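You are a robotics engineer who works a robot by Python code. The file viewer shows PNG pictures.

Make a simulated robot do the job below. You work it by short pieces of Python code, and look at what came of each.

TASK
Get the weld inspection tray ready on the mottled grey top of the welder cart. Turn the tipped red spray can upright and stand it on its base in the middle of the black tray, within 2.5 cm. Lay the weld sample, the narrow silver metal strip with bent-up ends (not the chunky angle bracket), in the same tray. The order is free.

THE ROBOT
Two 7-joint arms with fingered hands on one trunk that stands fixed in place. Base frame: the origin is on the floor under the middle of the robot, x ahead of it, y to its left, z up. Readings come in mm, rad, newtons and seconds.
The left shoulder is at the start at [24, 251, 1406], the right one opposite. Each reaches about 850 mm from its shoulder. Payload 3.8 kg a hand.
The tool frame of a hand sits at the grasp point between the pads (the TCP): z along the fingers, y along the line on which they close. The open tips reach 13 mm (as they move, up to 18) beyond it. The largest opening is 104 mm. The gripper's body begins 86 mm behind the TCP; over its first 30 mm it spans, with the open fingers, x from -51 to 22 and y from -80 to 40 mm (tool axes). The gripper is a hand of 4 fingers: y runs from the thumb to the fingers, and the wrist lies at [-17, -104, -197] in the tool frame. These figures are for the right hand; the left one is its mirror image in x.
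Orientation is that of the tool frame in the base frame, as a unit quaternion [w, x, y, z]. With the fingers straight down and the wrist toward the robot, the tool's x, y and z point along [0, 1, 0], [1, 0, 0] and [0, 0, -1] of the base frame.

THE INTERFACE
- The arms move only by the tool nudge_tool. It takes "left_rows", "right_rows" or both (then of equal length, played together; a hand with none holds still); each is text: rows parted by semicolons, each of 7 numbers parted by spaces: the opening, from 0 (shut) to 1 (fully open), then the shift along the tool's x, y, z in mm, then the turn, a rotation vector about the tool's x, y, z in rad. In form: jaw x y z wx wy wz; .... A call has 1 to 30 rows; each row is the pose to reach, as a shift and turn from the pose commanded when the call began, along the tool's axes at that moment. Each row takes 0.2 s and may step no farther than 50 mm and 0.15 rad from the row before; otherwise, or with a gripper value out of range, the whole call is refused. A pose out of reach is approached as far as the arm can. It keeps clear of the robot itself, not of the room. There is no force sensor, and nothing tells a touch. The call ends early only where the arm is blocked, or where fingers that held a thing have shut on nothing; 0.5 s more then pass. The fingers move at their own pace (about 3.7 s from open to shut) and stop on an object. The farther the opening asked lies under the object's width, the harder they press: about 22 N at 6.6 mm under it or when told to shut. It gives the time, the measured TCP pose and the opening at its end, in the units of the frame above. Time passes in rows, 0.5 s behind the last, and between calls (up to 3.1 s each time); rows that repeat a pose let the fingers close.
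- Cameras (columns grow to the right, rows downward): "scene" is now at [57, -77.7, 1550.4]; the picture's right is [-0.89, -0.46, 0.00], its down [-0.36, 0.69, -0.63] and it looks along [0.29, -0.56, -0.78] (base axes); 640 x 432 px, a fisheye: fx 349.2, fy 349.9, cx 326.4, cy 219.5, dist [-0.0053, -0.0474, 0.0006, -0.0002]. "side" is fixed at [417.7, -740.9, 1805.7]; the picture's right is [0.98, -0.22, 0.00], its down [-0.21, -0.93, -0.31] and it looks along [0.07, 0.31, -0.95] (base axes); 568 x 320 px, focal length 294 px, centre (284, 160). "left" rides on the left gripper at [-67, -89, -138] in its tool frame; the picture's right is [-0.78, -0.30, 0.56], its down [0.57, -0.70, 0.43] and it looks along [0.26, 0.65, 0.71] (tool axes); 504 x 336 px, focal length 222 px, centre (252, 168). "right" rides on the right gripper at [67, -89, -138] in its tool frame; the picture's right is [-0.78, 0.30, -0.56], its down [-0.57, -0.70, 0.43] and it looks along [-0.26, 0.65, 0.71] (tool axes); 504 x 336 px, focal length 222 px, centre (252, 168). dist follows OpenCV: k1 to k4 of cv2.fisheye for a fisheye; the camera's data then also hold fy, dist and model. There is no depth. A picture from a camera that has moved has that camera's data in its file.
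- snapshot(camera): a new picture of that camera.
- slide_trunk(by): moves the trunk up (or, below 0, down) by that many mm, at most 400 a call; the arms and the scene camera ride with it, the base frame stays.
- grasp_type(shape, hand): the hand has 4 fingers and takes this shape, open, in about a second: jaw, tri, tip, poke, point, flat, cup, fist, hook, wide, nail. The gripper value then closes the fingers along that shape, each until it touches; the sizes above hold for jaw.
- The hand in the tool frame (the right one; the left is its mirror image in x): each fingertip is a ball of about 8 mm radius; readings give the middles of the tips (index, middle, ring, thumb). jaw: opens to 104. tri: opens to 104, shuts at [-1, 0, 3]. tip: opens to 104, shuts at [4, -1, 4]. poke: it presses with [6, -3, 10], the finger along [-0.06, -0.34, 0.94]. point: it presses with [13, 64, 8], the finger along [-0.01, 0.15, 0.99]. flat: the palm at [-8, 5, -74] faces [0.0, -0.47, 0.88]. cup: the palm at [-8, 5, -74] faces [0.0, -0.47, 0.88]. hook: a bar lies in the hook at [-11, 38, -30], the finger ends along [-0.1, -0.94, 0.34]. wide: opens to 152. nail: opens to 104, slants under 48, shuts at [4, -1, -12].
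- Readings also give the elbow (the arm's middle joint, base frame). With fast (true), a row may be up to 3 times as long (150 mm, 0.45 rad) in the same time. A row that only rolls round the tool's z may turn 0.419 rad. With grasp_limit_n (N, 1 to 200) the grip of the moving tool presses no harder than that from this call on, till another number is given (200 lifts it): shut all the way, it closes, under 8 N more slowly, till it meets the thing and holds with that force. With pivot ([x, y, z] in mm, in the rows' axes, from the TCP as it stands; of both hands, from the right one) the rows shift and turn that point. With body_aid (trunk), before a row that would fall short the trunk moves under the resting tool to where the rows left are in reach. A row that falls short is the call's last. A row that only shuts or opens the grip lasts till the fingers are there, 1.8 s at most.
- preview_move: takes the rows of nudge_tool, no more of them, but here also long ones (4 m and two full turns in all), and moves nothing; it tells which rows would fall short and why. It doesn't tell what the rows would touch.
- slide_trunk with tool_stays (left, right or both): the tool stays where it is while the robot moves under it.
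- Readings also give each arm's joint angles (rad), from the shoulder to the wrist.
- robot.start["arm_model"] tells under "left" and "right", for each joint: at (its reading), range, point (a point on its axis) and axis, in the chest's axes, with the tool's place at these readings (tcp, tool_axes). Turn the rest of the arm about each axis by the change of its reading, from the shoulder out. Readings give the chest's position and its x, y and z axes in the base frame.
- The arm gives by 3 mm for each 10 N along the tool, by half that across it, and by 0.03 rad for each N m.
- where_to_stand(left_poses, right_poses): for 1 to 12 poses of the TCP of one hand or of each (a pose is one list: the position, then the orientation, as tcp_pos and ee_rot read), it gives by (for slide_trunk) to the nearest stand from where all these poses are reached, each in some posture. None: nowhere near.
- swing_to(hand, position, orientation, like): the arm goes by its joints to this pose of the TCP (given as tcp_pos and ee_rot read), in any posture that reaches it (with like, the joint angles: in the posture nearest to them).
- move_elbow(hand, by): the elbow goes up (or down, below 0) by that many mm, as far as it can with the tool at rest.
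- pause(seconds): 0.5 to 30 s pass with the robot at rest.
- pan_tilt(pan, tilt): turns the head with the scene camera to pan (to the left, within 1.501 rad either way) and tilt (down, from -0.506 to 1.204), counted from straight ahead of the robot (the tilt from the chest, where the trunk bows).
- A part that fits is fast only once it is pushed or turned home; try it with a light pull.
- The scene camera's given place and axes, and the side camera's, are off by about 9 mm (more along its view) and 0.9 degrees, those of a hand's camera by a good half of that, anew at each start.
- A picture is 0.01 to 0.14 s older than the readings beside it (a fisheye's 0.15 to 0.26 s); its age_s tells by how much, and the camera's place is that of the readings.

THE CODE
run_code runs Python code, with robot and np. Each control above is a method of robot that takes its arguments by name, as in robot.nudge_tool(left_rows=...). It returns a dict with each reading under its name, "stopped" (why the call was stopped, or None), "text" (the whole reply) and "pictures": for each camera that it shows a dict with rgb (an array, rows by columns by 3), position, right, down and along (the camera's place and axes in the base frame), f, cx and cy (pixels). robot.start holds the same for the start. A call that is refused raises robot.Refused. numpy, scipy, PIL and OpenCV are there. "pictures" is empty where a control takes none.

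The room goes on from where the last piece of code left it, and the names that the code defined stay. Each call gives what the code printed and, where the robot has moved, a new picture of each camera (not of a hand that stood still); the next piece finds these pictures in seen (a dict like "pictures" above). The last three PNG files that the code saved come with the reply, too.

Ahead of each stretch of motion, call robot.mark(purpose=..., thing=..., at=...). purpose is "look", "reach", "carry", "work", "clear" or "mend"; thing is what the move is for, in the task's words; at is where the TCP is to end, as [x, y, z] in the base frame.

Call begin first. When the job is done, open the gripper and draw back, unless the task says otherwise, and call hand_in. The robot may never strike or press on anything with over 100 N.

Request:
begin()

```text
The code runs in /workdir/runs/start0.
time_s: 0.0
left_tcp_pos: [359.8, -63.4, 1069.6]
left_ee_rot: [-0.002, 0.708, 0.707, 0.0]
left_finger_gap: 103.6
left_shape: jaw
left_fingertips: [[-12.2, 59.1, 2.4], [11.1, 60.3, 3.7], [35.1, 59.4, -0.2], [0.0, -59.6, 1.1]]
left_joint angles: [0.391, -0.098, -1.033, 1.946, -0.291, -1.876, 0.922]
left_elbow: [156.6, 193.9, 1117.1]
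right_tcp_pos: [368.8, -468.9, 1091.8]
right_ee_rot: [-0.001, 0.707, 0.707, 0.0]
right_finger_gap: 103.6
right_shape: jaw
right_fingertips: [[11.8, 59.9, 3.4], [-9.9, 60.3, 3.6], [-34.6, 58.6, 0.2], [-0.3, -60.1, 0.9]]
right_joint angles: [-0.63, 1.131, 0.508, 2.126, 0.962, -0.993, 0.368]
right_elbow: [-31.7, -550.2, 1289.3]
trunk travel left (down, up): [-556.0, 200.0]
chest position: [6.7, -2.3, 1405.7]
chest axes: [[0.9999, -0.0004, -0.0127], [0.0004, 1.0, 0.0018], [0.0127, -0.0018, 0.9999]]
head pan, tilt: [-1.089, 0.885]
at 0 s; pictures: scene, right, left, side
```

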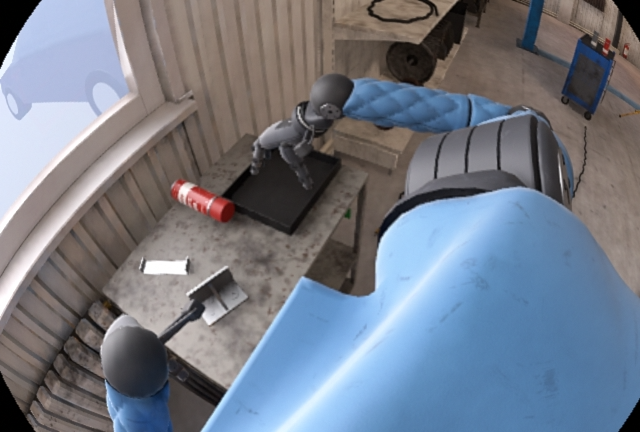

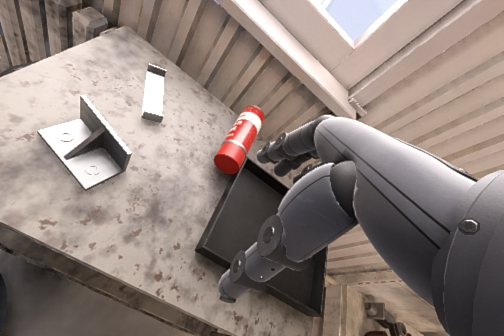

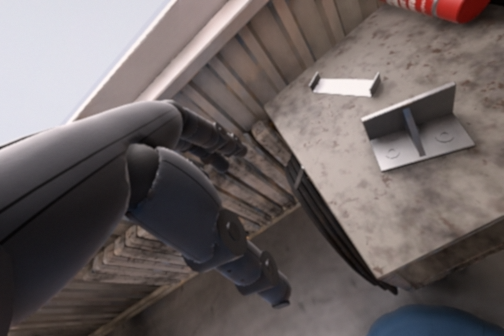

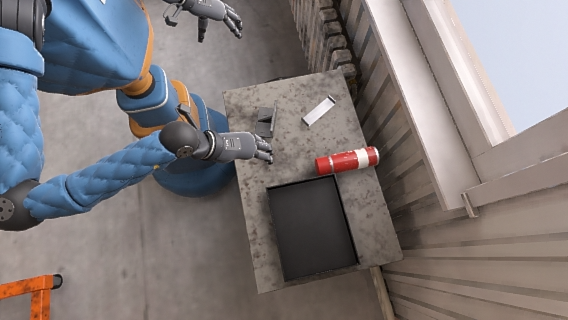

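```python
import numpy as np, cv2
from PIL import Image
S=robot.start
print(S.keys())
for k,v in S['pictures'].items():
    print(k,{a:(b if a!='rgb' else b.shape) for a,b in v.items()})
print(S['arm_model'])
def save(p,name,box=None,sc=3):
    im=Image.fromarray(p['rgb'])
    if box: im=im.crop(box)
    im=im.resize((int(im.width*sc),int(im.height*sc)),Image.BICUBIC); im.save(name)
P0=S['pictures']
save(P0['side'],'side.png',(200,50,420,310),5)
save(P0['scene'],'scene.png',(90,120,390,400),4)
save(P0['right'],'right.png',None,2.5)
```

```text
dict_keys(['stopped', 'text', 'time_s', 'left_tcp_pos', 'left_ee_rot', 'left_finger_gap', 'left_shape', 'left_fingertips', 'left_joint angles', 'left_elbow', 'right_tcp_pos', 'right_ee_rot', 'right_finger_gap', 'right_shape', 'right_fingertips', 'right_joint angles', 'right_elbow', 'trunk travel left (down, up)', 'chest position', 'chest axes', 'head pan, tilt', 'pictures', 'arm_model'])
scene {'position': array([  57. ,  -77.7, 1550.4]), 'right': array([-8.861e-01, -4.634e-01,  5.000e-04]), 'down': array([-0.3597,  0.687 , -0.6314]), 'along': array([ 0.2922, -0.5597, -0.7755]), 'f': 349.2, 'cx': 326.4, 'cy': 219.5, 'fy': 349.9, 'dist': array([-0.0053, -0.0474,  0.0006, -0.0002]), 'model': 'fisheye', 'age_s': 0.201, 'rgb': (432, 640, 3)}
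right {'position': array([ 281.1, -404.1, 1228.5]), 'right': array([ 0.2968, -0.7759,  0.5567]), 'down': array([-0.7022, -0.5724, -0.4233]), 'along': array([ 0.6471, -0.2653, -0.7148]), 'f': 221.9, 'cx': 252.0, 'cy': 168.0, 'age_s': 0.045, 'rgb': (336, 504, 3)}
left {'position': array([ 271.9, -130.5, 1208.9]), 'right': array([-0.2975, -0.7759, -0.5564]), 'down': array([-0.7023,  0.5726, -0.4229]), 'along': array([ 0.6467,  0.2651, -0.7152]), 'f': 221.9, 'cx': 252.0, 'cy': 168.0, 'age_s': 0.024, 'rgb': (336, 504, 3)}
side {'position': array([ 417.7, -740.9, 1805.7]), 'right': array([ 0.9753, -0.2208,  0.    ]), 'down': array([-0.2097, -0.9262, -0.3134]), 'along': array([ 0.0692,  0.3057, -0.9496]), 'f': 293.7, 'cx': 284.0, 'cy': 160.0, 'age_s': 0.016, 'rgb': (320, 568, 3)}
{'left': {'at': [0.39043, -0.09861, -1.03358, 1.94569, -0.29234, -1.87658, 0.92223], 'range': [[-1.15192, 2.96706], [-0.40143, 2.56563], [-2.56563, 2.56563], [0.03491, 2.51327], [-2.86234, 2.86234], [-2.00713, 2.00713], [-3.00197, 3.00197]], 'point': [[17.8, 184.2, 0.5], [17.8, 253.2, 0.4], [54.6, 243.5, -88.6], [153.4, 195.6, -287.9], [194.4, 111.4, -253.8], [249.2, -42.1, -133.9], [282.9, -42.2, -177.4]], 'axis': [[0.0, -1.0, 0.0018], [0.9241, 0.0007, 0.382], [-0.3802, 0.1001, 0.9195], [-0.8133, -0.5097, -0.2808], [-0.2708, 0.7585, -0.5927], [-0.6303, -0.6051, -0.4864], [-0.6123, 0.0023, 0.7906]], 'slides': [False, False, False, False, False, False, False], 'tcp': [356.3, -59.5, -329.0], 'tool_axes': [[0.0004, 1.0, -0.0026], [0.9999, -0.0003, 0.0132], [0.0132, -0.0026, -0.9999]]}, 'right': {'at': [-0.63024, 1.13167, 0.50737, 2.12668, 0.96168, -0.99379, 0.36774], 'range': [[-1.15192, 2.96706], [-0.40143, 2.56563], [-2.56563, 2.56563], [0.03491, 2.51327], [-2.86234, 2.86234], [-2.00713, 2.00713], [-3.00197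, 3.00197]], 'point': [[17.8, -179.1, 1.1], [17.8, -248.1, 1.3], [-6.4, -335.7, -31.8], [-34.2, -546.2, -113.8], [65.2, -543.5, -120.4], [257.9, -482.3, -111.0], [291.6, -482.4, -154.5]], 'axis': [[0.0, -1.0, 0.0018], [-0.8088, 0.0011, 0.588], [-0.25, -0.9057, -0.3423], [0.0722, -0.3699, 0.9262], [0.9521, 0.3022, 0.0465], [0.285, -0.9322, 0.2232], [0.6122, -0.0022, -0.7907]], 'slides': [False, False, False, False, False, False, False], 'tcp': [364.9, -466.1, -306.2], 'tool_axes': [[-0.0008, 1.0, -0.0034], [0.9999, 0.0008, 0.0131], [0.0131, -0.0034, -0.9999]]}}
at 0 s; pictures: side.png, scene.png, right.png
```

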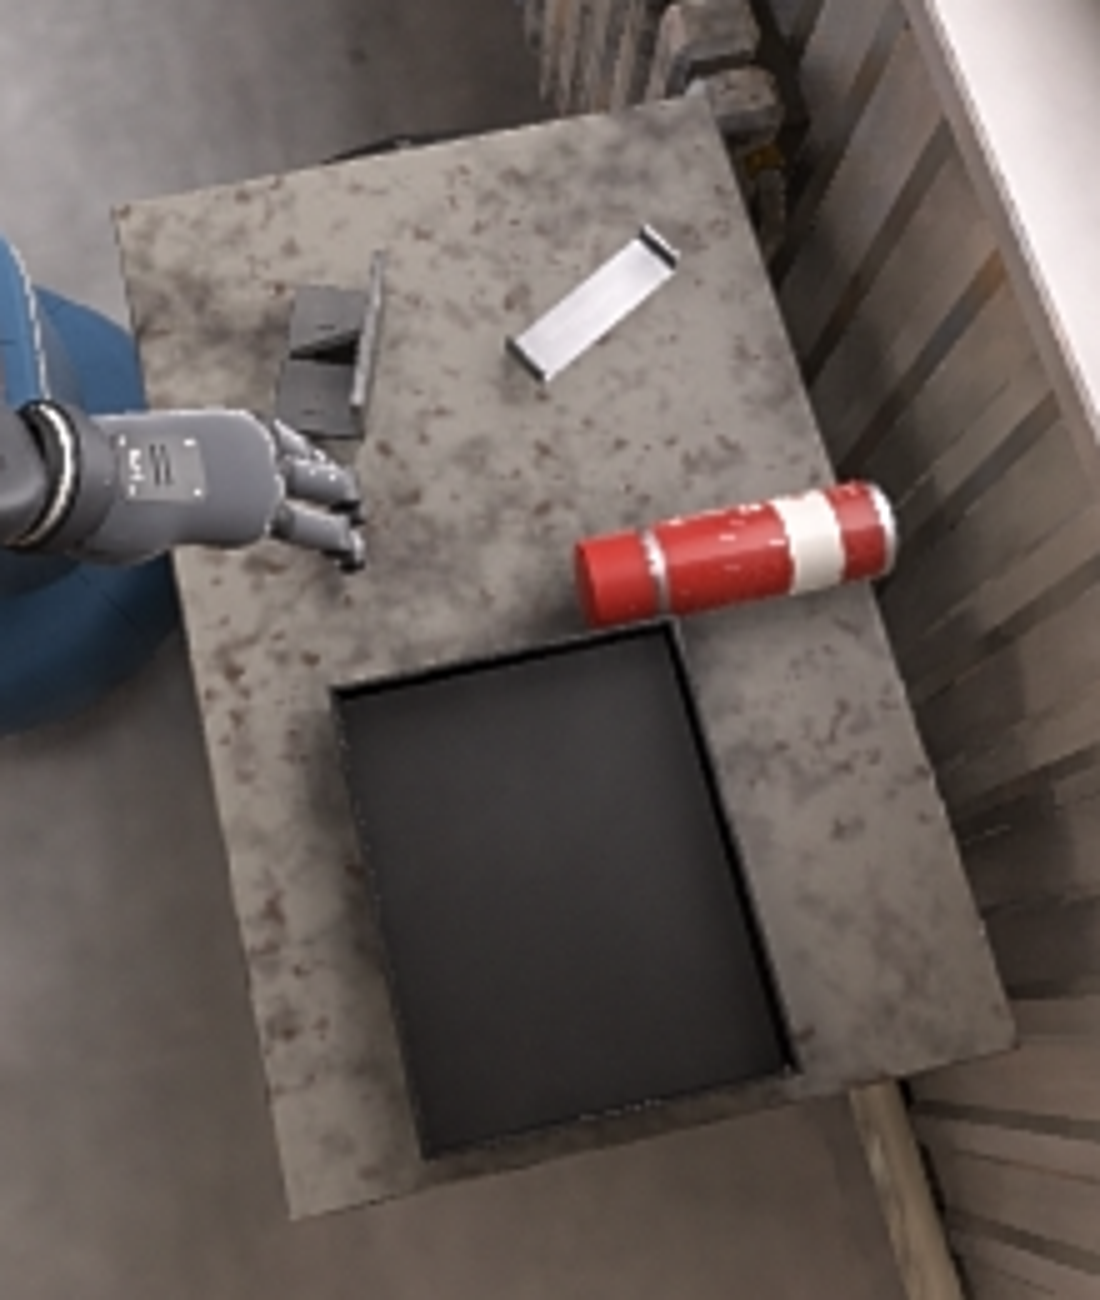

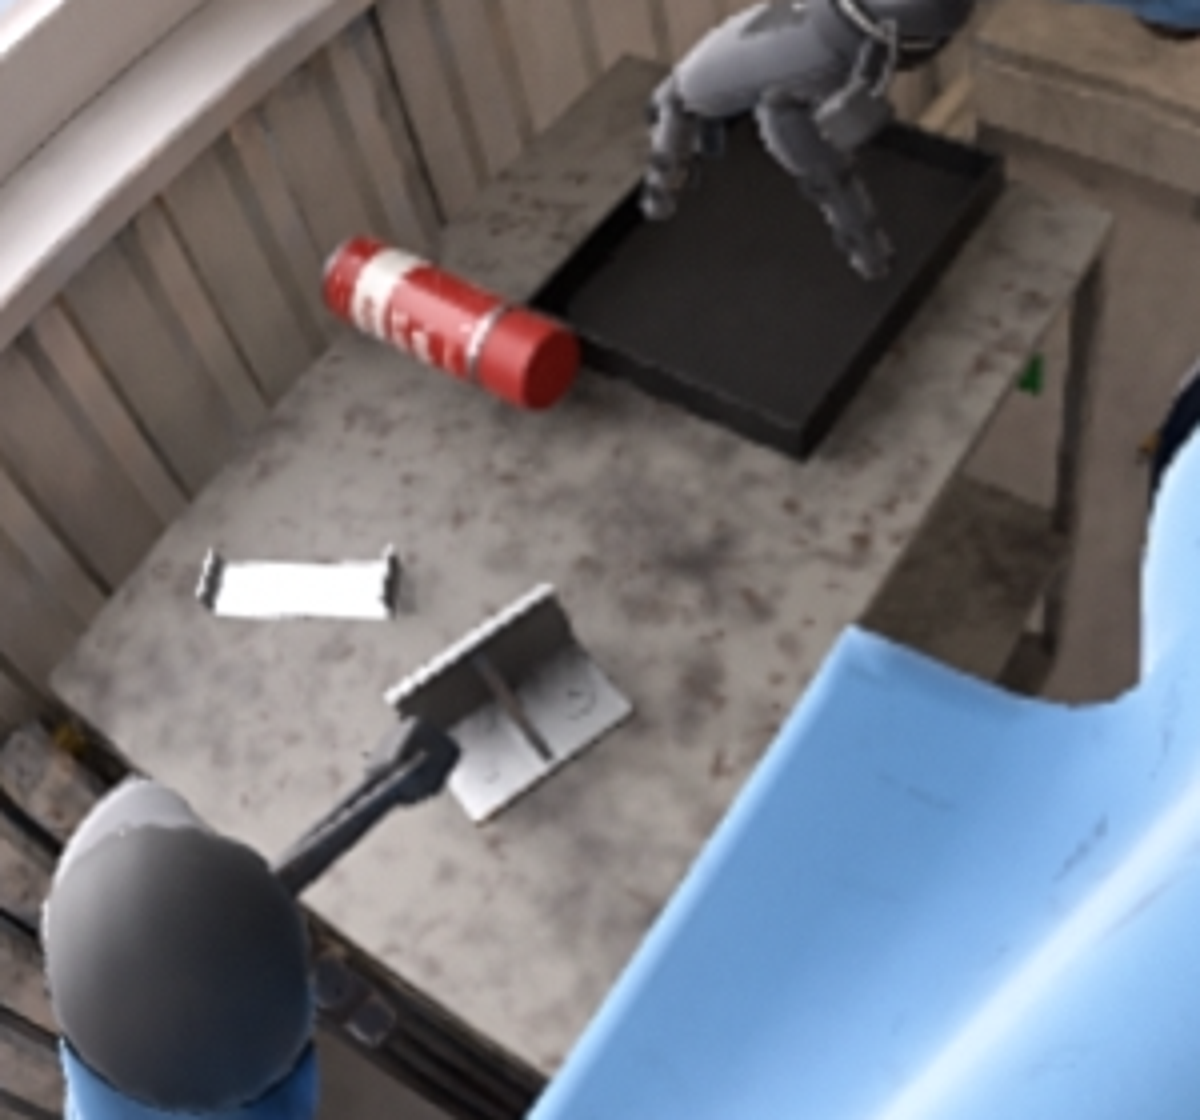

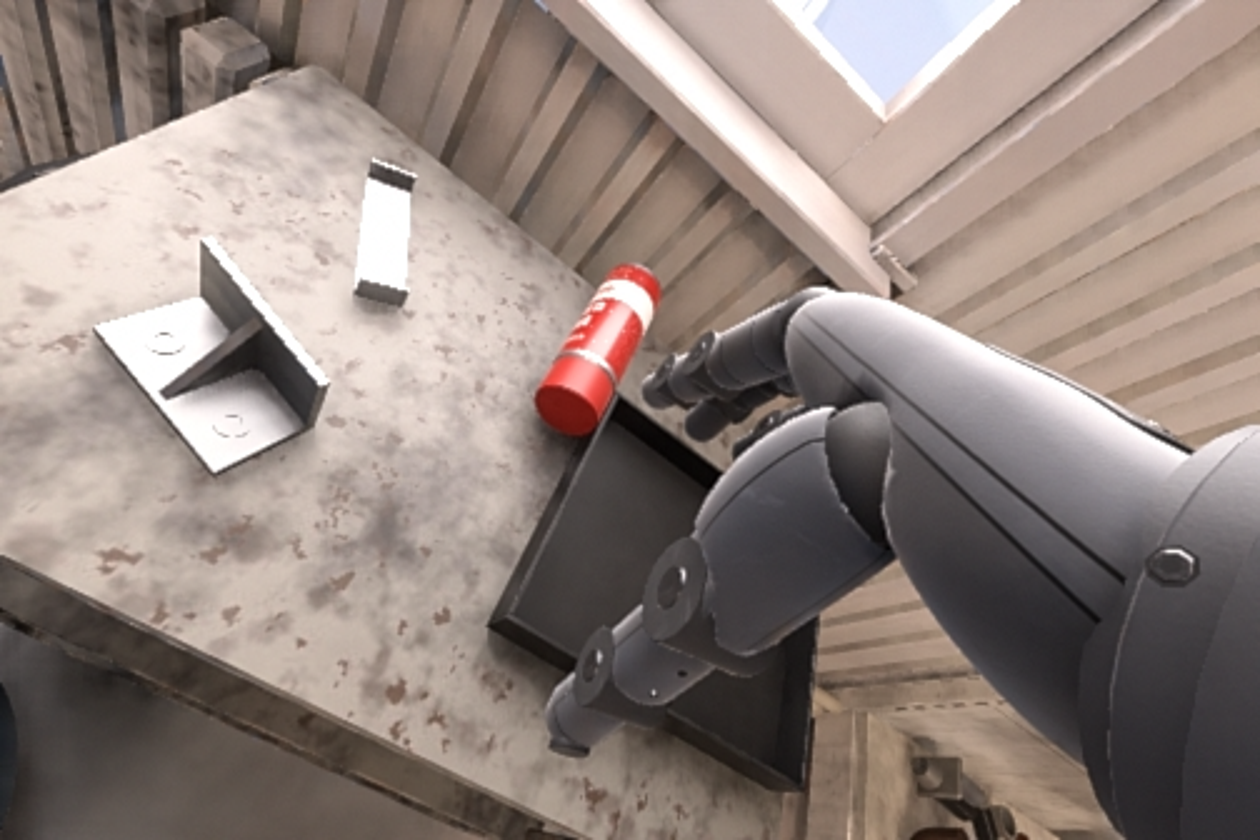

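```python
from scipy.spatial.transform import Rotation as Rot
from scipy.optimize import least_squares
def ray(p,u,v):
    if p.get('model')=='fisheye':
        K=np.array([[p['f'],0,p['cx']],[0,p['fy'],p['cy']],[0,0,1]])
        x,y=cv2.fisheye.undistortPoints(np.array([[[u,v]]],float),K,np.array(p['dist'],float))[0,0]
    else:
        x,y=(u-p['cx'])/p['f'],(v-p['cy'])/p['f']
    d=x*p['right']+y*p['down']+p['along']; return np.array(p['position'],float),d/np.linalg.norm(d)
def proj(p,X):
    X=np.atleast_2d(X)-p['position']
    c=np.stack([X@p['right'],X@p['down'],X@p['along']],1)
    if p.get('model')=='fisheye':
        r=np.hypot(c[:,0],c[:,1]); th=np.arctan2(r,c[:,2]); k=p['dist']
        td=th*(1+k[0]*th**2+k[1]*th**4+k[2]*th**6+k[3]*th**8)
        return np.stack([p['cx']+p['f']*td*c[:,0]/r,p['cy']+p['fy']*td*c[:,1]/r],1)
    return np.stack([p['cx']+p['f']*c[:,0]/c[:,2],p['cy']+p['f']*c[:,1]/c[:,2]],1)
def tri(obs):
    A=np.zeros((3,3));b=np.zeros(3);R=[]
    for p,u,v in obs:
        o,d=ray(p,u,v);M=np.eye(3)-np.outer(d,d);A+=M;b+=M@o;R.append((o,M))
    X=np.linalg.solve(A,b)
    return X.round(1),[round(float(np.linalg.norm(M@(X-o))),1) for o,M in R]
def onz(p,u,v,z):
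    o,d=ray(p,u,v);return (o+d*(z-o[2])/d[2]).round(1)
sd=lambda u,v:(P0['side'],200+u/5-.5,50+v/5-.5)
sc=lambda u,v:(P0['scene'],90+u/4-.5,120+v/4-.5)
rt=lambda u,v:(P0['right'],u/2.5-.5,v/2.5-.5)
print('table far-left',tri([sd(706,93),sc(47,682),rt(315,65)]))
print('table near-right',tri([sd(292,1219),sc(1112,214)]))
print('table far-right',tri([sd(1017,1043),sc(628,54)]))
print('tray near-left top',tri([sd(331,688),sc(803,432),rt(487,626)]))
print('tray far-left top',tri([sd(673,619),sc(524,299),rt(615,393)]))
print('tray near-right top',tri([sd(424,1160),sc(1003,155),rt(805,793)]))
print('can cap centre',tri([sd(583,585),sc(552,370),rt(566,410)]))
save(P0['left'],'left.png',(250,0,504,220),5)
save(P0['right'],'right.png',(120,50,300,200),7)
save(P0['side'],'side.png',(290,85,400,190),10)
```

```text
table far-left (array([ 790.4, -100.6,  805.6]), [9.0, 12.3, 5.5])
table near-right (array([ 311.4, -829.1,  814.1]), [4.4, 4.4])
table far-right (array([ 783.7, -832.1,  809.9]), [6.7, 6.7])
tray near-left top (array([ 399.5, -513.2,  844.3]), [7.7, 9.9, 5.0])
tray far-left top (array([ 636. , -519.7,  853.3]), [5.3, 7.9, 3.2])
tray near-right top (array([ 400.4, -811.5,  852.3]), [3.3, 6.8, 3.7])
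can cap centre (array([ 583.7, -483.1,  848.3]), [6.1, 10.2, 4.7])
at 0 s; pictures: left.png, right.png, side.png
```

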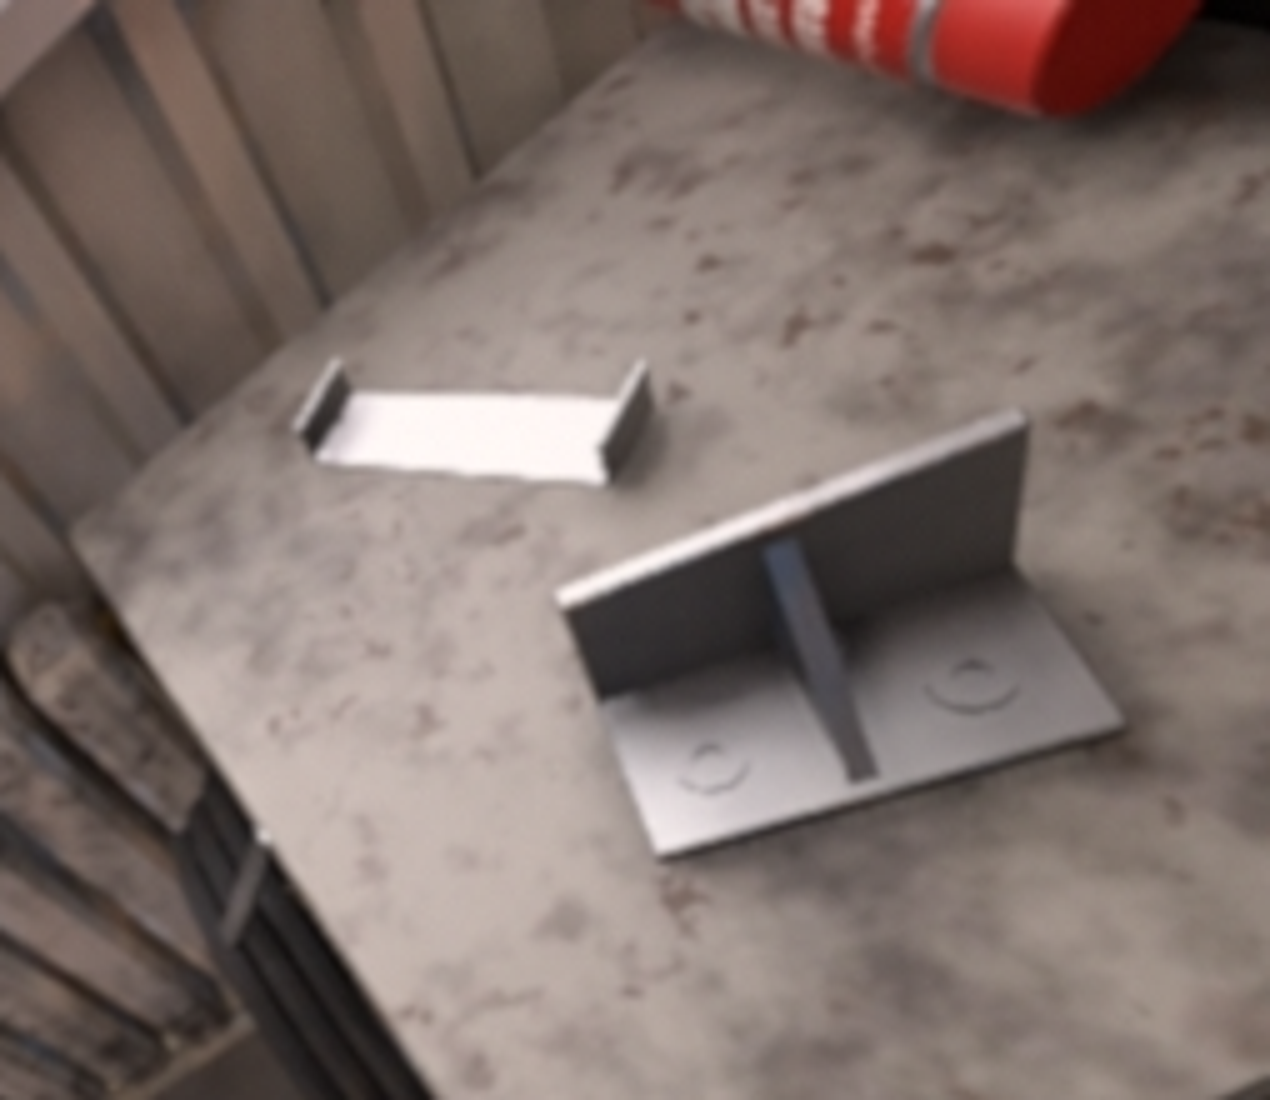

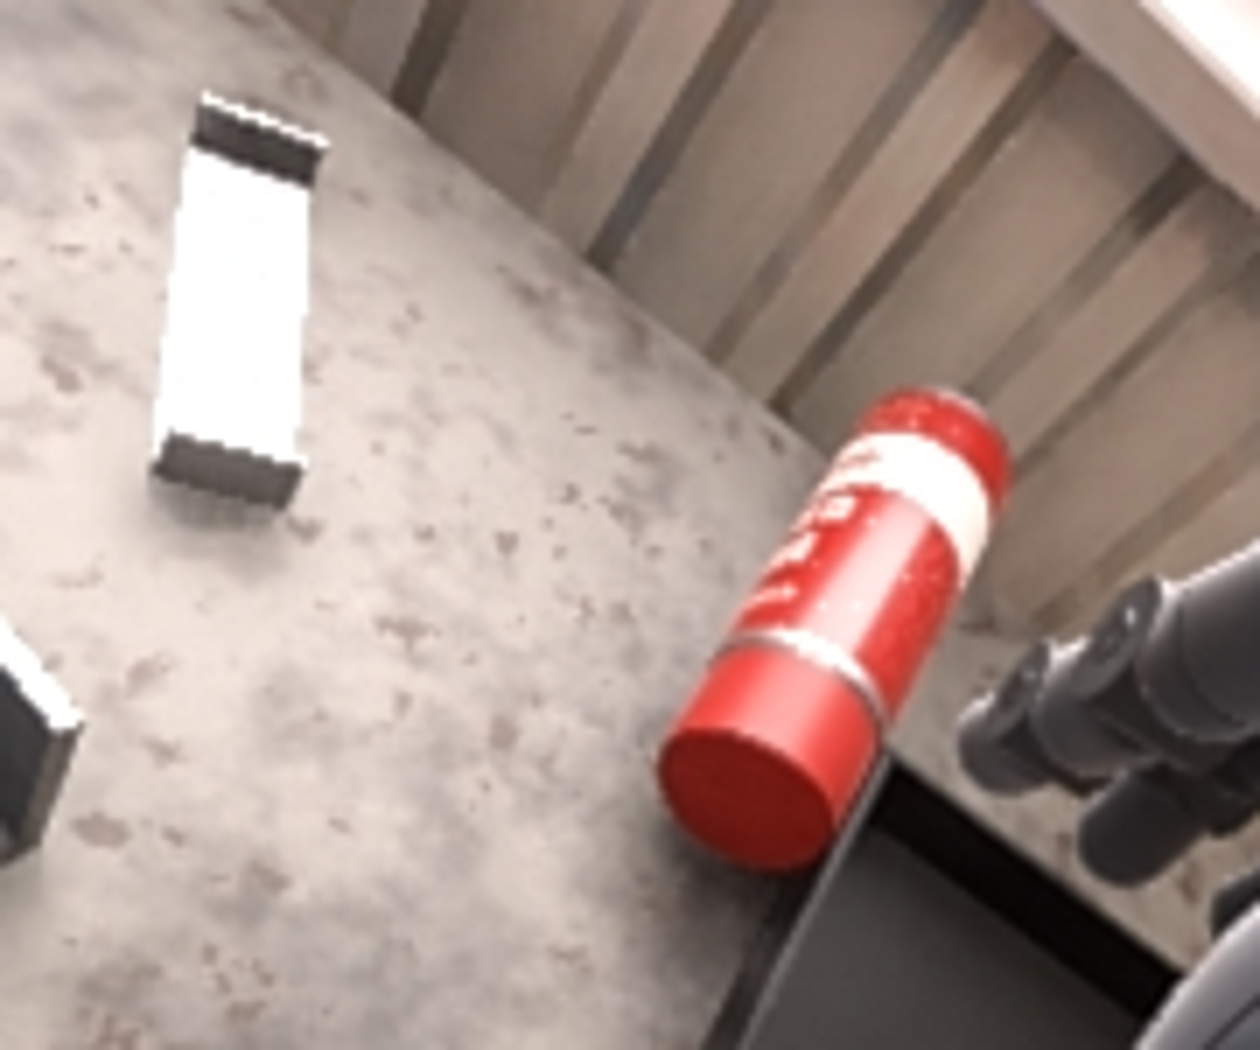

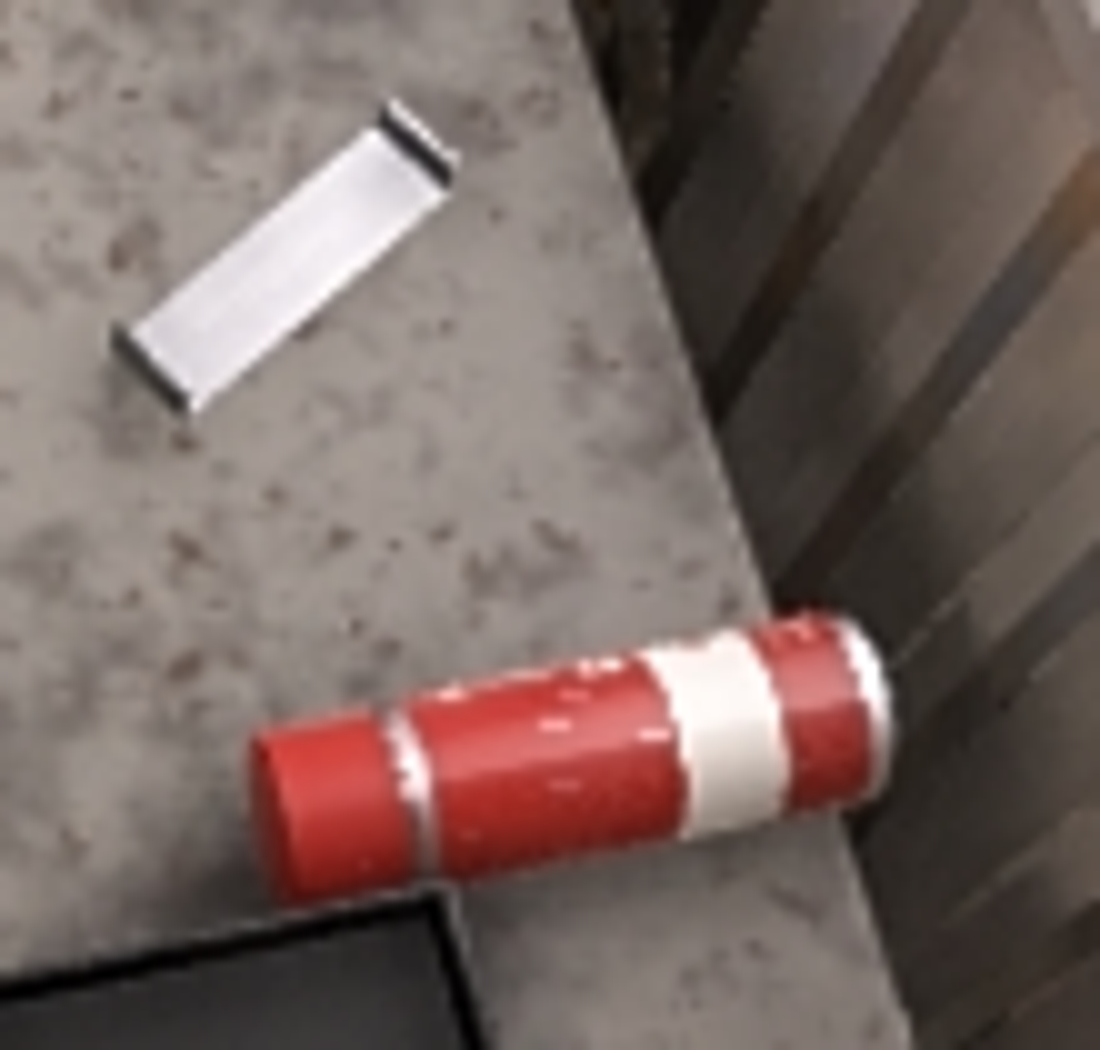

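```python
def crop(p,name,box,sc):
    im=Image.fromarray(p['rgb']).crop(box); im=im.resize((int(im.width*sc),int(im.height*sc)),Image.BICUBIC); return np.array(im)
def Rq(q): return Rot.from_quat([q[1],q[2],q[3],q[0]]).as_matrix()
def qR(R):
    q=Rot.from_matrix(R).as_quat(); return [float(q[3]),float(q[0]),float(q[1]),float(q[2])]
def tips(s,h): return np.array(s[h+'_tcp_pos'])+np.array(s[h+'_fingertips'])@Rq(s[h+'_ee_rot']).T
def overlay(p,name,box,sc,pts=(),lines=(),gamma=1.0):
    im=crop(p,name,box,sc)
    if gamma!=1: im=(255*(im/255.)**gamma).astype(np.uint8)
    im=np.ascontiguousarray(im)
    f=lambda X:((proj(p,X)+.5-np.array(box[:2]))*sc).round().astype(int)
    for X in pts:
        cv2.circle(im,tuple(int(a) for a in f(X)[0]),3,(0,255,0),-1)
    for L in lines:
        cv2.polylines(im,[f(np.array(L)).astype(np.int32)],False,(0,255,255),1,cv2.LINE_AA)
    if name: Image.fromarray(im).save(name)
    return im
T=list(tips(S,'right'))+list(tips(S,'left'))
overlay(P0['side'],'a.png',(180,0,300,180),6,T)
overlay(P0['scene'],'b.png',(220,110,380,245),7,T,gamma=.6)
overlay(P0['right'],'c.png',(180,120,340,336),5,T,gamma=.7)
```

```text
at 0 s; pictures: a.png, b.png, c.png
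```

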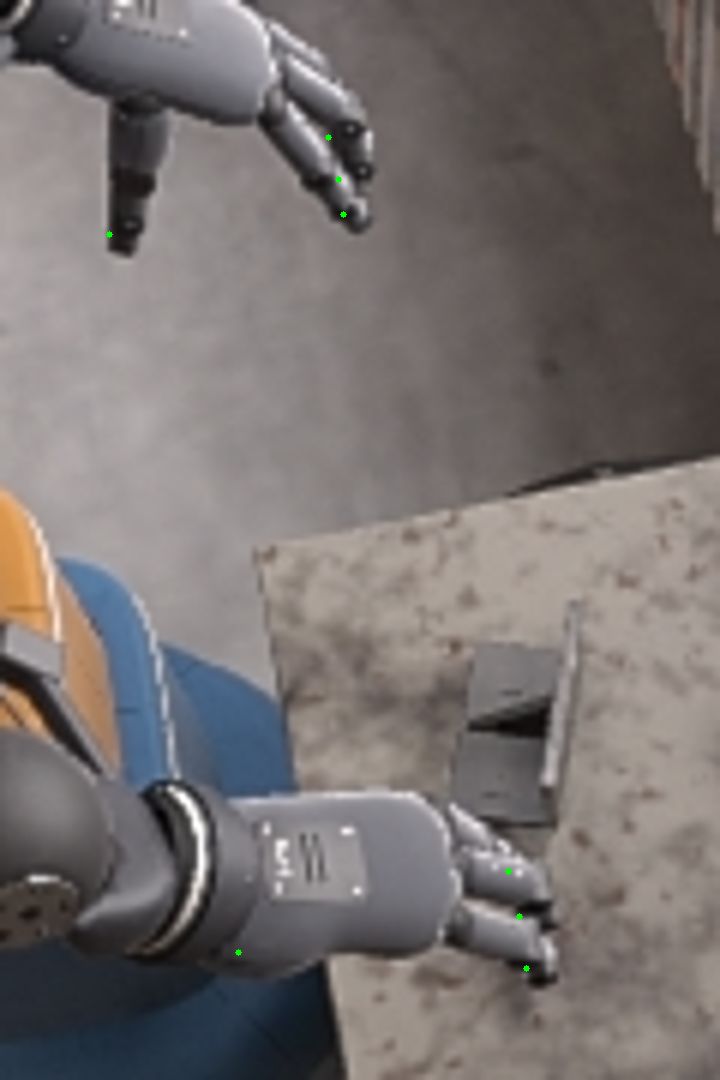

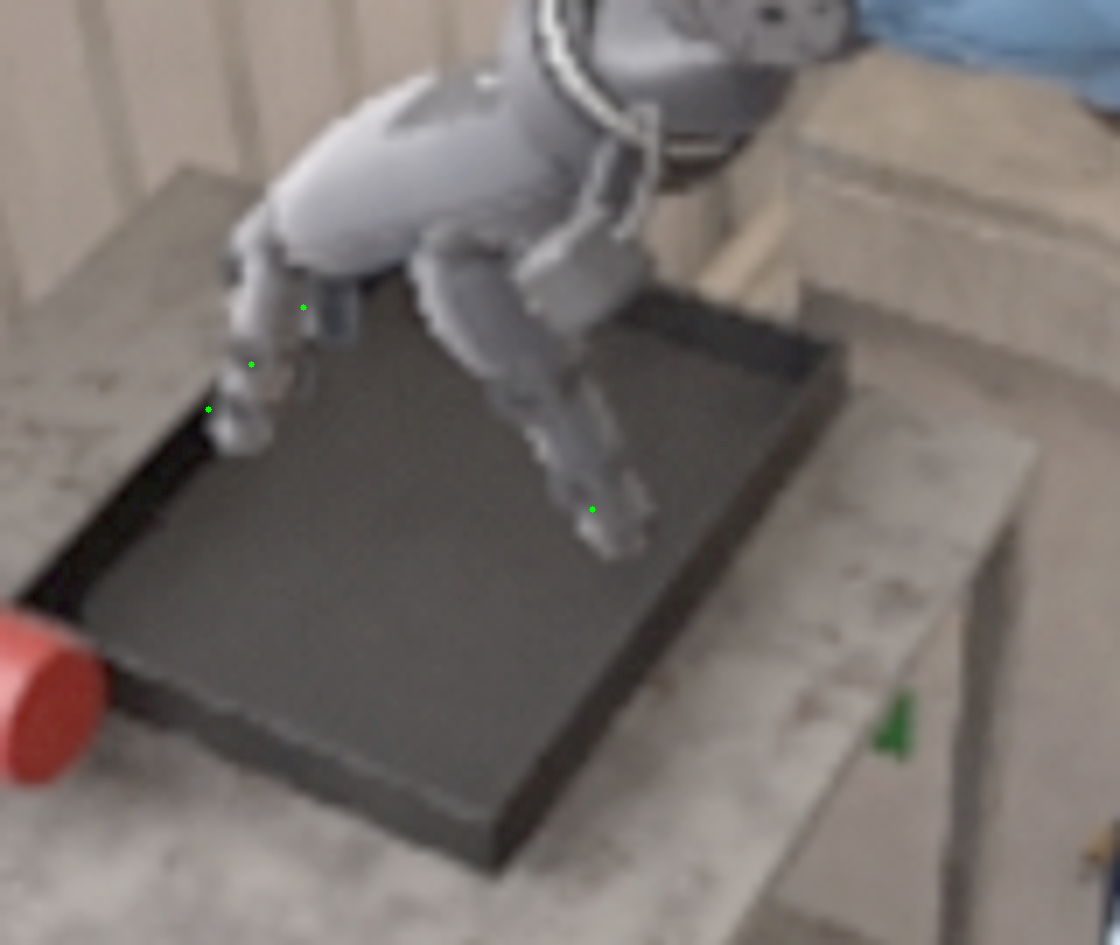

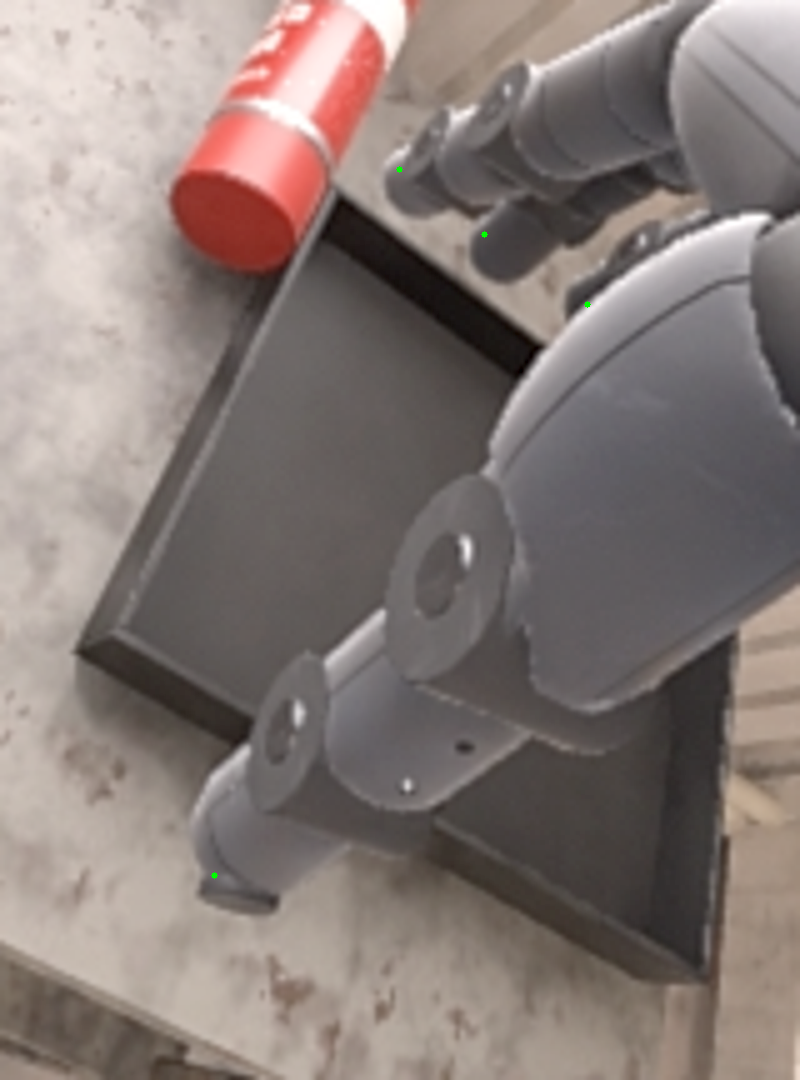

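```python
def mk(cam,x0,y0,s): return lambda u,v:(cam,x0+u/s-.5,y0+v/s-.5)
sd5=mk('side',200,50,5); sc4=mk('scene',90,120,4); r25=mk('right',0,0,2.5); l5=mk('left',250,0,5); r7=mk('right',120,50,7); sd10=mk('side',290,85,10)
sd6=mk('side',180,0,6); sc7=mk('scene',220,110,7); r5=mk('right',180,120,5)
OBS={
'tFL':[sd5(706,93),sc4(47,682),r25(315,65),l5(68,530)],
'tNL':[sd6(254,549),('left',378,277)],
'tNR':[sd5(292,1219),sc7(1036,440)],
'tFR':[sd5(1017,1043),sc7(186,165)],
'bNL':[l5(660,853),r25(94,328),sc4(478,822),sd6(478,644)],
'bNR':[l5(1125,724),r25(215,472),sc4(633,708)],
'bTL':[l5(560,600),r25(206,238),sc4(388,696),sd6(575,602)],
'bTR':[l5(1022,414),r25(325,384),sc4(549,588),sd6(549,788)],
'sFL':[l5(298,430),r7(203,95),sd10(390,100),sc4(198,596)],
'sFR':[l5(338,360),r7(327,143),sd10(459,158),sc4(212,551)],
'sNL':[l5(603,447),r7(168,428),sd10(120,320)],
'sNR':[l5(643,360),r7(305,460),sd10(192,390),sc4(391,547)],
'sNLb':[l5(610,486),r7(151,472),sd10(112,343),sc4(392,618)],
'sNRb':[l5(652,405),r7(287,510),sd10(187,416)],
'sFLb':[l5(316,458),r7(190,145),sd10(377,125),sc4(214,613)],
'sFRb':[l5(352,392),r7(312,189),sd10(448,190)],
'yNLt':[sd5(331,688),sc7(494,822),r5(115,632)],
'yNLb':[sc7(494,874),r5(76,653)],
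'yFLt':[sd10(447,888),sc4(524,299),r5(333,183)],
'yNRt':[sd5(424,1160),sc7(842,345),r5(706,982)],
'yNRb':[sc7(848,392),r5(640,980)],
'cap':[sd10(270,820),sc4(552,370),r7(750,799)],
}
TR=tips(S,'right');TL=tips(S,'left')
KN=[(TR[0],sc7(240,428)),(TR[2],sc7(335,322)),(TR[3],sc7(615,530)),(TR[0],r5(414,187)),(TR[1],r5(500,252)),(TR[3],r5(235,878)),
    (TR[2],sd6(541,974)),(TL[0],sd6(357,221)),(TL[3],sd6(123,243))]
cams=['side','scene','right','left']
def corr(p,c):
    p=dict(p); B=np.stack([p['right'],p['down'],p['along']],1)
    p['position']=p['position']+B@c[:3]; B2=B@Rot.from_rotvec(c[3:]).as_matrix()
    p['right'],p['down'],p['along']=B2.T; return p
names=list(OBS)
X0=np.array([tri([(P0[c],u,v) for c,u,v in OBS[n]])[0] for n in names])
def res(x):
    C={c:corr(P0[c],x[6*i:6*i+6]) for i,c in enumerate(cams)}
    X=dict(zip(names,x[24:].reshape(-1,3))); r=[]
    for n in names:
        for c,u,v in OBS[n]: r+=list((proj(C[c],X[n])[0]-[u,v])/0.5)
    for Y,(c,u,v) in KN: r+=list((proj(C[c],Y)[0]-[u,v])/(2 if c=='right' else 0.8))
    for i,c in enumerate(cams):
        k=1 if i<2 else .55
        r+=list(x[6*i:6*i+3]/(np.array([5,5,8])*k))+list(x[6*i+3:6*i+6]/(0.01*k))
    zt=np.array([X[n][2] for n in ['tFL','tNL','tNR','tFR','yNLb','yNRb','sNLb','sNRb']]); r+=list((zt-zt.mean())/1.)
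    zt=np.array([X[n][2] for n in ['yNLt','yFLt','yNRt']]); r+=list((zt-zt.mean())/.5)
    zt=np.array([X[n][2] for n in ['sFL','sFR','sNL','sNR']]); r+=list((zt-zt.mean())/.5)
    r+=[(X['bTL'][2]-X['bTR'][2])/.5,(X['bNL'][2]-X['bNR'][2])/.5]
    return np.array(r)
sol=least_squares(res,np.r_[np.zeros(24),X0.ravel()],loss='soft_l1',x_scale='jac')
CC={c:sol.x[6*i:6*i+6] for i,c in enumerate(cams)}
for c in cams: print(c,CC[c][:3].round(1),np.degrees(CC[c][3:]).round(2))
XX=dict(zip(names,sol.x[24:].reshape(-1,3)))
cov=np.linalg.inv(sol.jac.T@sol.jac); sg=np.sqrt(np.diag(cov))[24:].reshape(-1,3)
C0={c:corr(P0[c],CC[c]) for c in cams}
for n,s in zip(names,sg): print(n,XX[n].round(1),s.round(1),[np.linalg.norm(proj(C0[c],XX[n])[0]-[u,v]).round(1) for c,u,v in OBS[n]])
print([ (proj(C0[c],Y)[0]-[u,v]).round(1) for Y,(c,u,v) in KN])
```

```text
side [-0.5 -1.   3.4] [ 0.21 -0.33 -0.2 ]
scene [-1.9 -8.7 -8.7] [-0.49 -0.58  0.55]
right [ -1.   -2.4 -12.2] [ 0.2  -0.34 -0.19]
left [1.8 1.8 1.2] [ 0.28 -0.08  0.99]
tFL [783.4 -94.2 821.5] [4.5 3.2 4.3] [np.float64(0.1), np.float64(0.3), np.float64(0.9), np.float64(0.1)]
tNL [312.5 -94.2 821.9] [1.8 2.8 4.3] [np.float64(0.1), np.float64(0.0)]
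tNR [ 314.3 -820.4  822. ] [2.5 4.2 4.2] [np.float64(0.3), np.float64(0.3)]
tFR [ 780.9 -819.   821.9] [5.  4.3 4.4] [np.float64(0.1), np.float64(0.1)]
bNL [ 438.2 -194.7  828. ] [1.9 2.  4. ] [np.float64(0.2), np.float64(0.1), np.float64(0.2), np.float64(0.3)]
bNR [ 398.5 -304.4  828. ] [1.7 1.5 4. ] [np.float64(0.3), np.float64(0.5), np.float64(0.3)]
bTL [ 499.  -216.1  890.1] [2.1 1.8 3.4] [np.float64(0.2), np.float64(0.0), np.float64(0.6), np.float64(0.3)]
bTR [ 459.4 -326.   890.1] [1.8 1.3 3.4] [np.float64(0.5), np.float64(0.2), np.float64(1.1), np.float64(0.8)]
sFL [ 698.5 -209.1  845.4] [3.6 2.3 4. ] [np.float64(0.6), np.float64(0.2), np.float64(0.6), np.float64(0.4)]
sFR [ 717.1 -242.4  845.5] [3.7 2.1 4. ] [np.float64(0.2), np.float64(0.3), np.float64(0.5), np.float64(0.4)]
sNL [ 578.2 -278.3  845.4] [2.7 1.7 4. ] [np.float64(0.5), np.float64(0.1), np.float64(0.5)]
sNR [ 598.7 -310.8  845.6] [2.8 1.6 4. ] [np.float64(0.4), np.float64(0.3), np.float64(0.1), np.float64(0.4)]
sNLb [ 578.8 -277.3  822.1] [2.8 1.7 4.2] [np.float64(0.1), np.float64(0.2), np.float64(0.6), np.float64(0.1)]
sNRb [ 598.8 -310.8  821.8] [2.9 1.7 4.2] [np.float64(0.2), np.float64(0.5), np.float64(0.3)]
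sFLb [ 697.  -209.7  824.9] [3.8 2.2 4.5] [np.float64(0.2), np.float64(0.1), np.float64(0.1), np.float64(0.2)]
sFRb [ 717.4 -242.7  824.4] [4.2 2.2 4.6] [np.float64(0.2), np.float64(0.4), np.float64(0.4)]
yNLt [ 402.3 -508.9  859. ] [1.9 1.7 3.8] [np.float64(0.1), np.float64(1.0), np.float64(0.3)]
yNLb [ 402.3 -509.9  822.1] [2.  2.  4.3] [np.float64(0.8), np.float64(0.3)]
yFLt [ 635.9 -511.2  859.1] [3.3 2.2 3.8] [np.float64(0.4), np.float64(1.9), np.float64(0.8)]
yNRt [ 400.6 -802.2  859. ] [2.4 3.9 3.8] [np.float64(0.2), np.float64(0.6), np.float64(0.1)]
yNRb [ 400.1 -804.   821.9] [2.7 5.2 4.3] [np.float64(1.5), np.float64(0.5)]
cap [ 583.3 -476.5  856.6] [3.  1.8 4.4] [np.float64(0.3), np.float64(0.6), np.float64(0.4)]
[array([ 0.3, -0. ]), array([-0.2,  0.4]), array([ 1.1, -0.7]), array([-1. ,  0.3]), array([-2.1, -0.4]), array([ 0.7, -6.7]), array([-0.6,  0.3]), array([-0.1, -0.2]), array([-0.1, -0.5])]
at 0 s; pictures: none, as the robot has not moved
```

```python
def circ(c,a,r,n=40):
    a=np.array(a,float);a/=np.linalg.norm(a);u=np.cross(a,[0,0,1.]) if abs(a[2])<.9 else np.cross(a,[1.,0,0]);u/=np.linalg.norm(u);v=np.cross(a,u)
    t=np.linspace(0,2*np.pi,n);return np.array(c)+r*(np.outer(np.cos(t),u)+np.outer(np.sin(t),v))
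def cyl(a,b,r,r2=None):
    a=np.array(a,float);b=np.array(b,float);return [circ(a,b-a,r2 or r),circ(b,b-a,r)]
def hull(p,a,b,r,rc):
    ax=(b-a)/np.linalg.norm(b-a)
    pts=np.vstack([circ(a,ax,rc,90),circ(a+ax*52,ax,r,90),circ(b,ax,r,90)])
    return cv2.convexHull(proj(p,pts).astype(np.float32))
SIL=[sd10(250,745),sd10(252,820),sd10(290,905),sd10(300,720),sd10(500,678),sd10(700,636),sd10(820,610),sd10(880,660),sd10(893,730),sd10(875,790),sd10(750,828),sd10(550,866),
     r7(657,770),r7(700,843),r7(780,872),r7(690,697),r7(770,565),r7(850,435),r7(890,393),r7(940,386),r7(995,420),r7(1013,465),r7(975,570),r7(920,680),r7(855,790),
     sc4(322,290),sc4(327,258),sc4(358,237),sc4(430,263),sc4(500,298),sc4(578,350),sc4(535,410),sc4(470,380),sc4(380,338),sc4(335,314),
     l5(1060,117),l5(930,85),l5(800,50),l5(680,18),l5(1150,65)]
def rc(x):
    a,b,r,r2=x[:3],x[3:6],x[6],x[7]
    H={c:hull(C0[c],a,b,r,r2) for c in cams}
    return [cv2.pointPolygonTest(H[c],(float(u),float(v)),True) for c,u,v in SIL]
s2=least_squares(rc,[583,-476,856,800,-476,856,33,32],diff_step=1e-3)
print(s2.x.round(1),np.round(s2.fun,1),np.linalg.norm(s2.x[:3]-s2.x[3:6]))
o=lambda t,z:onz(C0[t[0]],t[1],t[2],z)
t3=lambda *ts:tri([(C0[c],u,v) for c,u,v in ts])
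print('tray FR',o(sd5(803,1070),859))
print('sill right end top',t3(('side',471,217),('scene',196,123),r25(891,277)))
print('sill right end',t3(('scene',196,123),r25(891,277)))
overlay(C0['side'],'a.png',(250,130,410,300),7,lines=cyl(s2.x[:3],s2.x[3:6],s2.x[6],s2.x[7])+[[[402,-509,859],[636,-511,859],[634,-804,859],[400.5,-802.5,859],[402,-509,859]]],gamma=.6)
overlay(C0['side'],'b.png',(300,0,568,320),4)
overlay(C0['scene'],'c.png',(0,0,320,330),4)
```

```text
[ 584.1 -476.4  854.3  789.8 -477.5  852.    32.7   30.6] [ 0.2 -0.2  0.7 -0.3 -0.  -0.2 -0.3 -0.2  0.1  0.7 -0.5 -0.1  0.2 -0.2
 -0.5 -0.1 -0.1 -0.4  0.3  0.1  0.2  0.2 -0.5 -0.3  0.7  0.3 -0.7 -0.
 -0.5  0.5  0.2  0.4  0.9  0.4  0.8 -0.3  0.3 -0.2 -0.7 -0.1] 205.70513284007126
tray FR [ 635.3 -802.8  859. ]
sill right end top (array([ 941.2, -730.3,  952.9]), [21.1, 58.8, 43.9])
sill right end (array([ 704.3, -584.6, 1073.2]), [24.7, 24.7])
at 0 s; pictures: a.png, b.png, c.png
```

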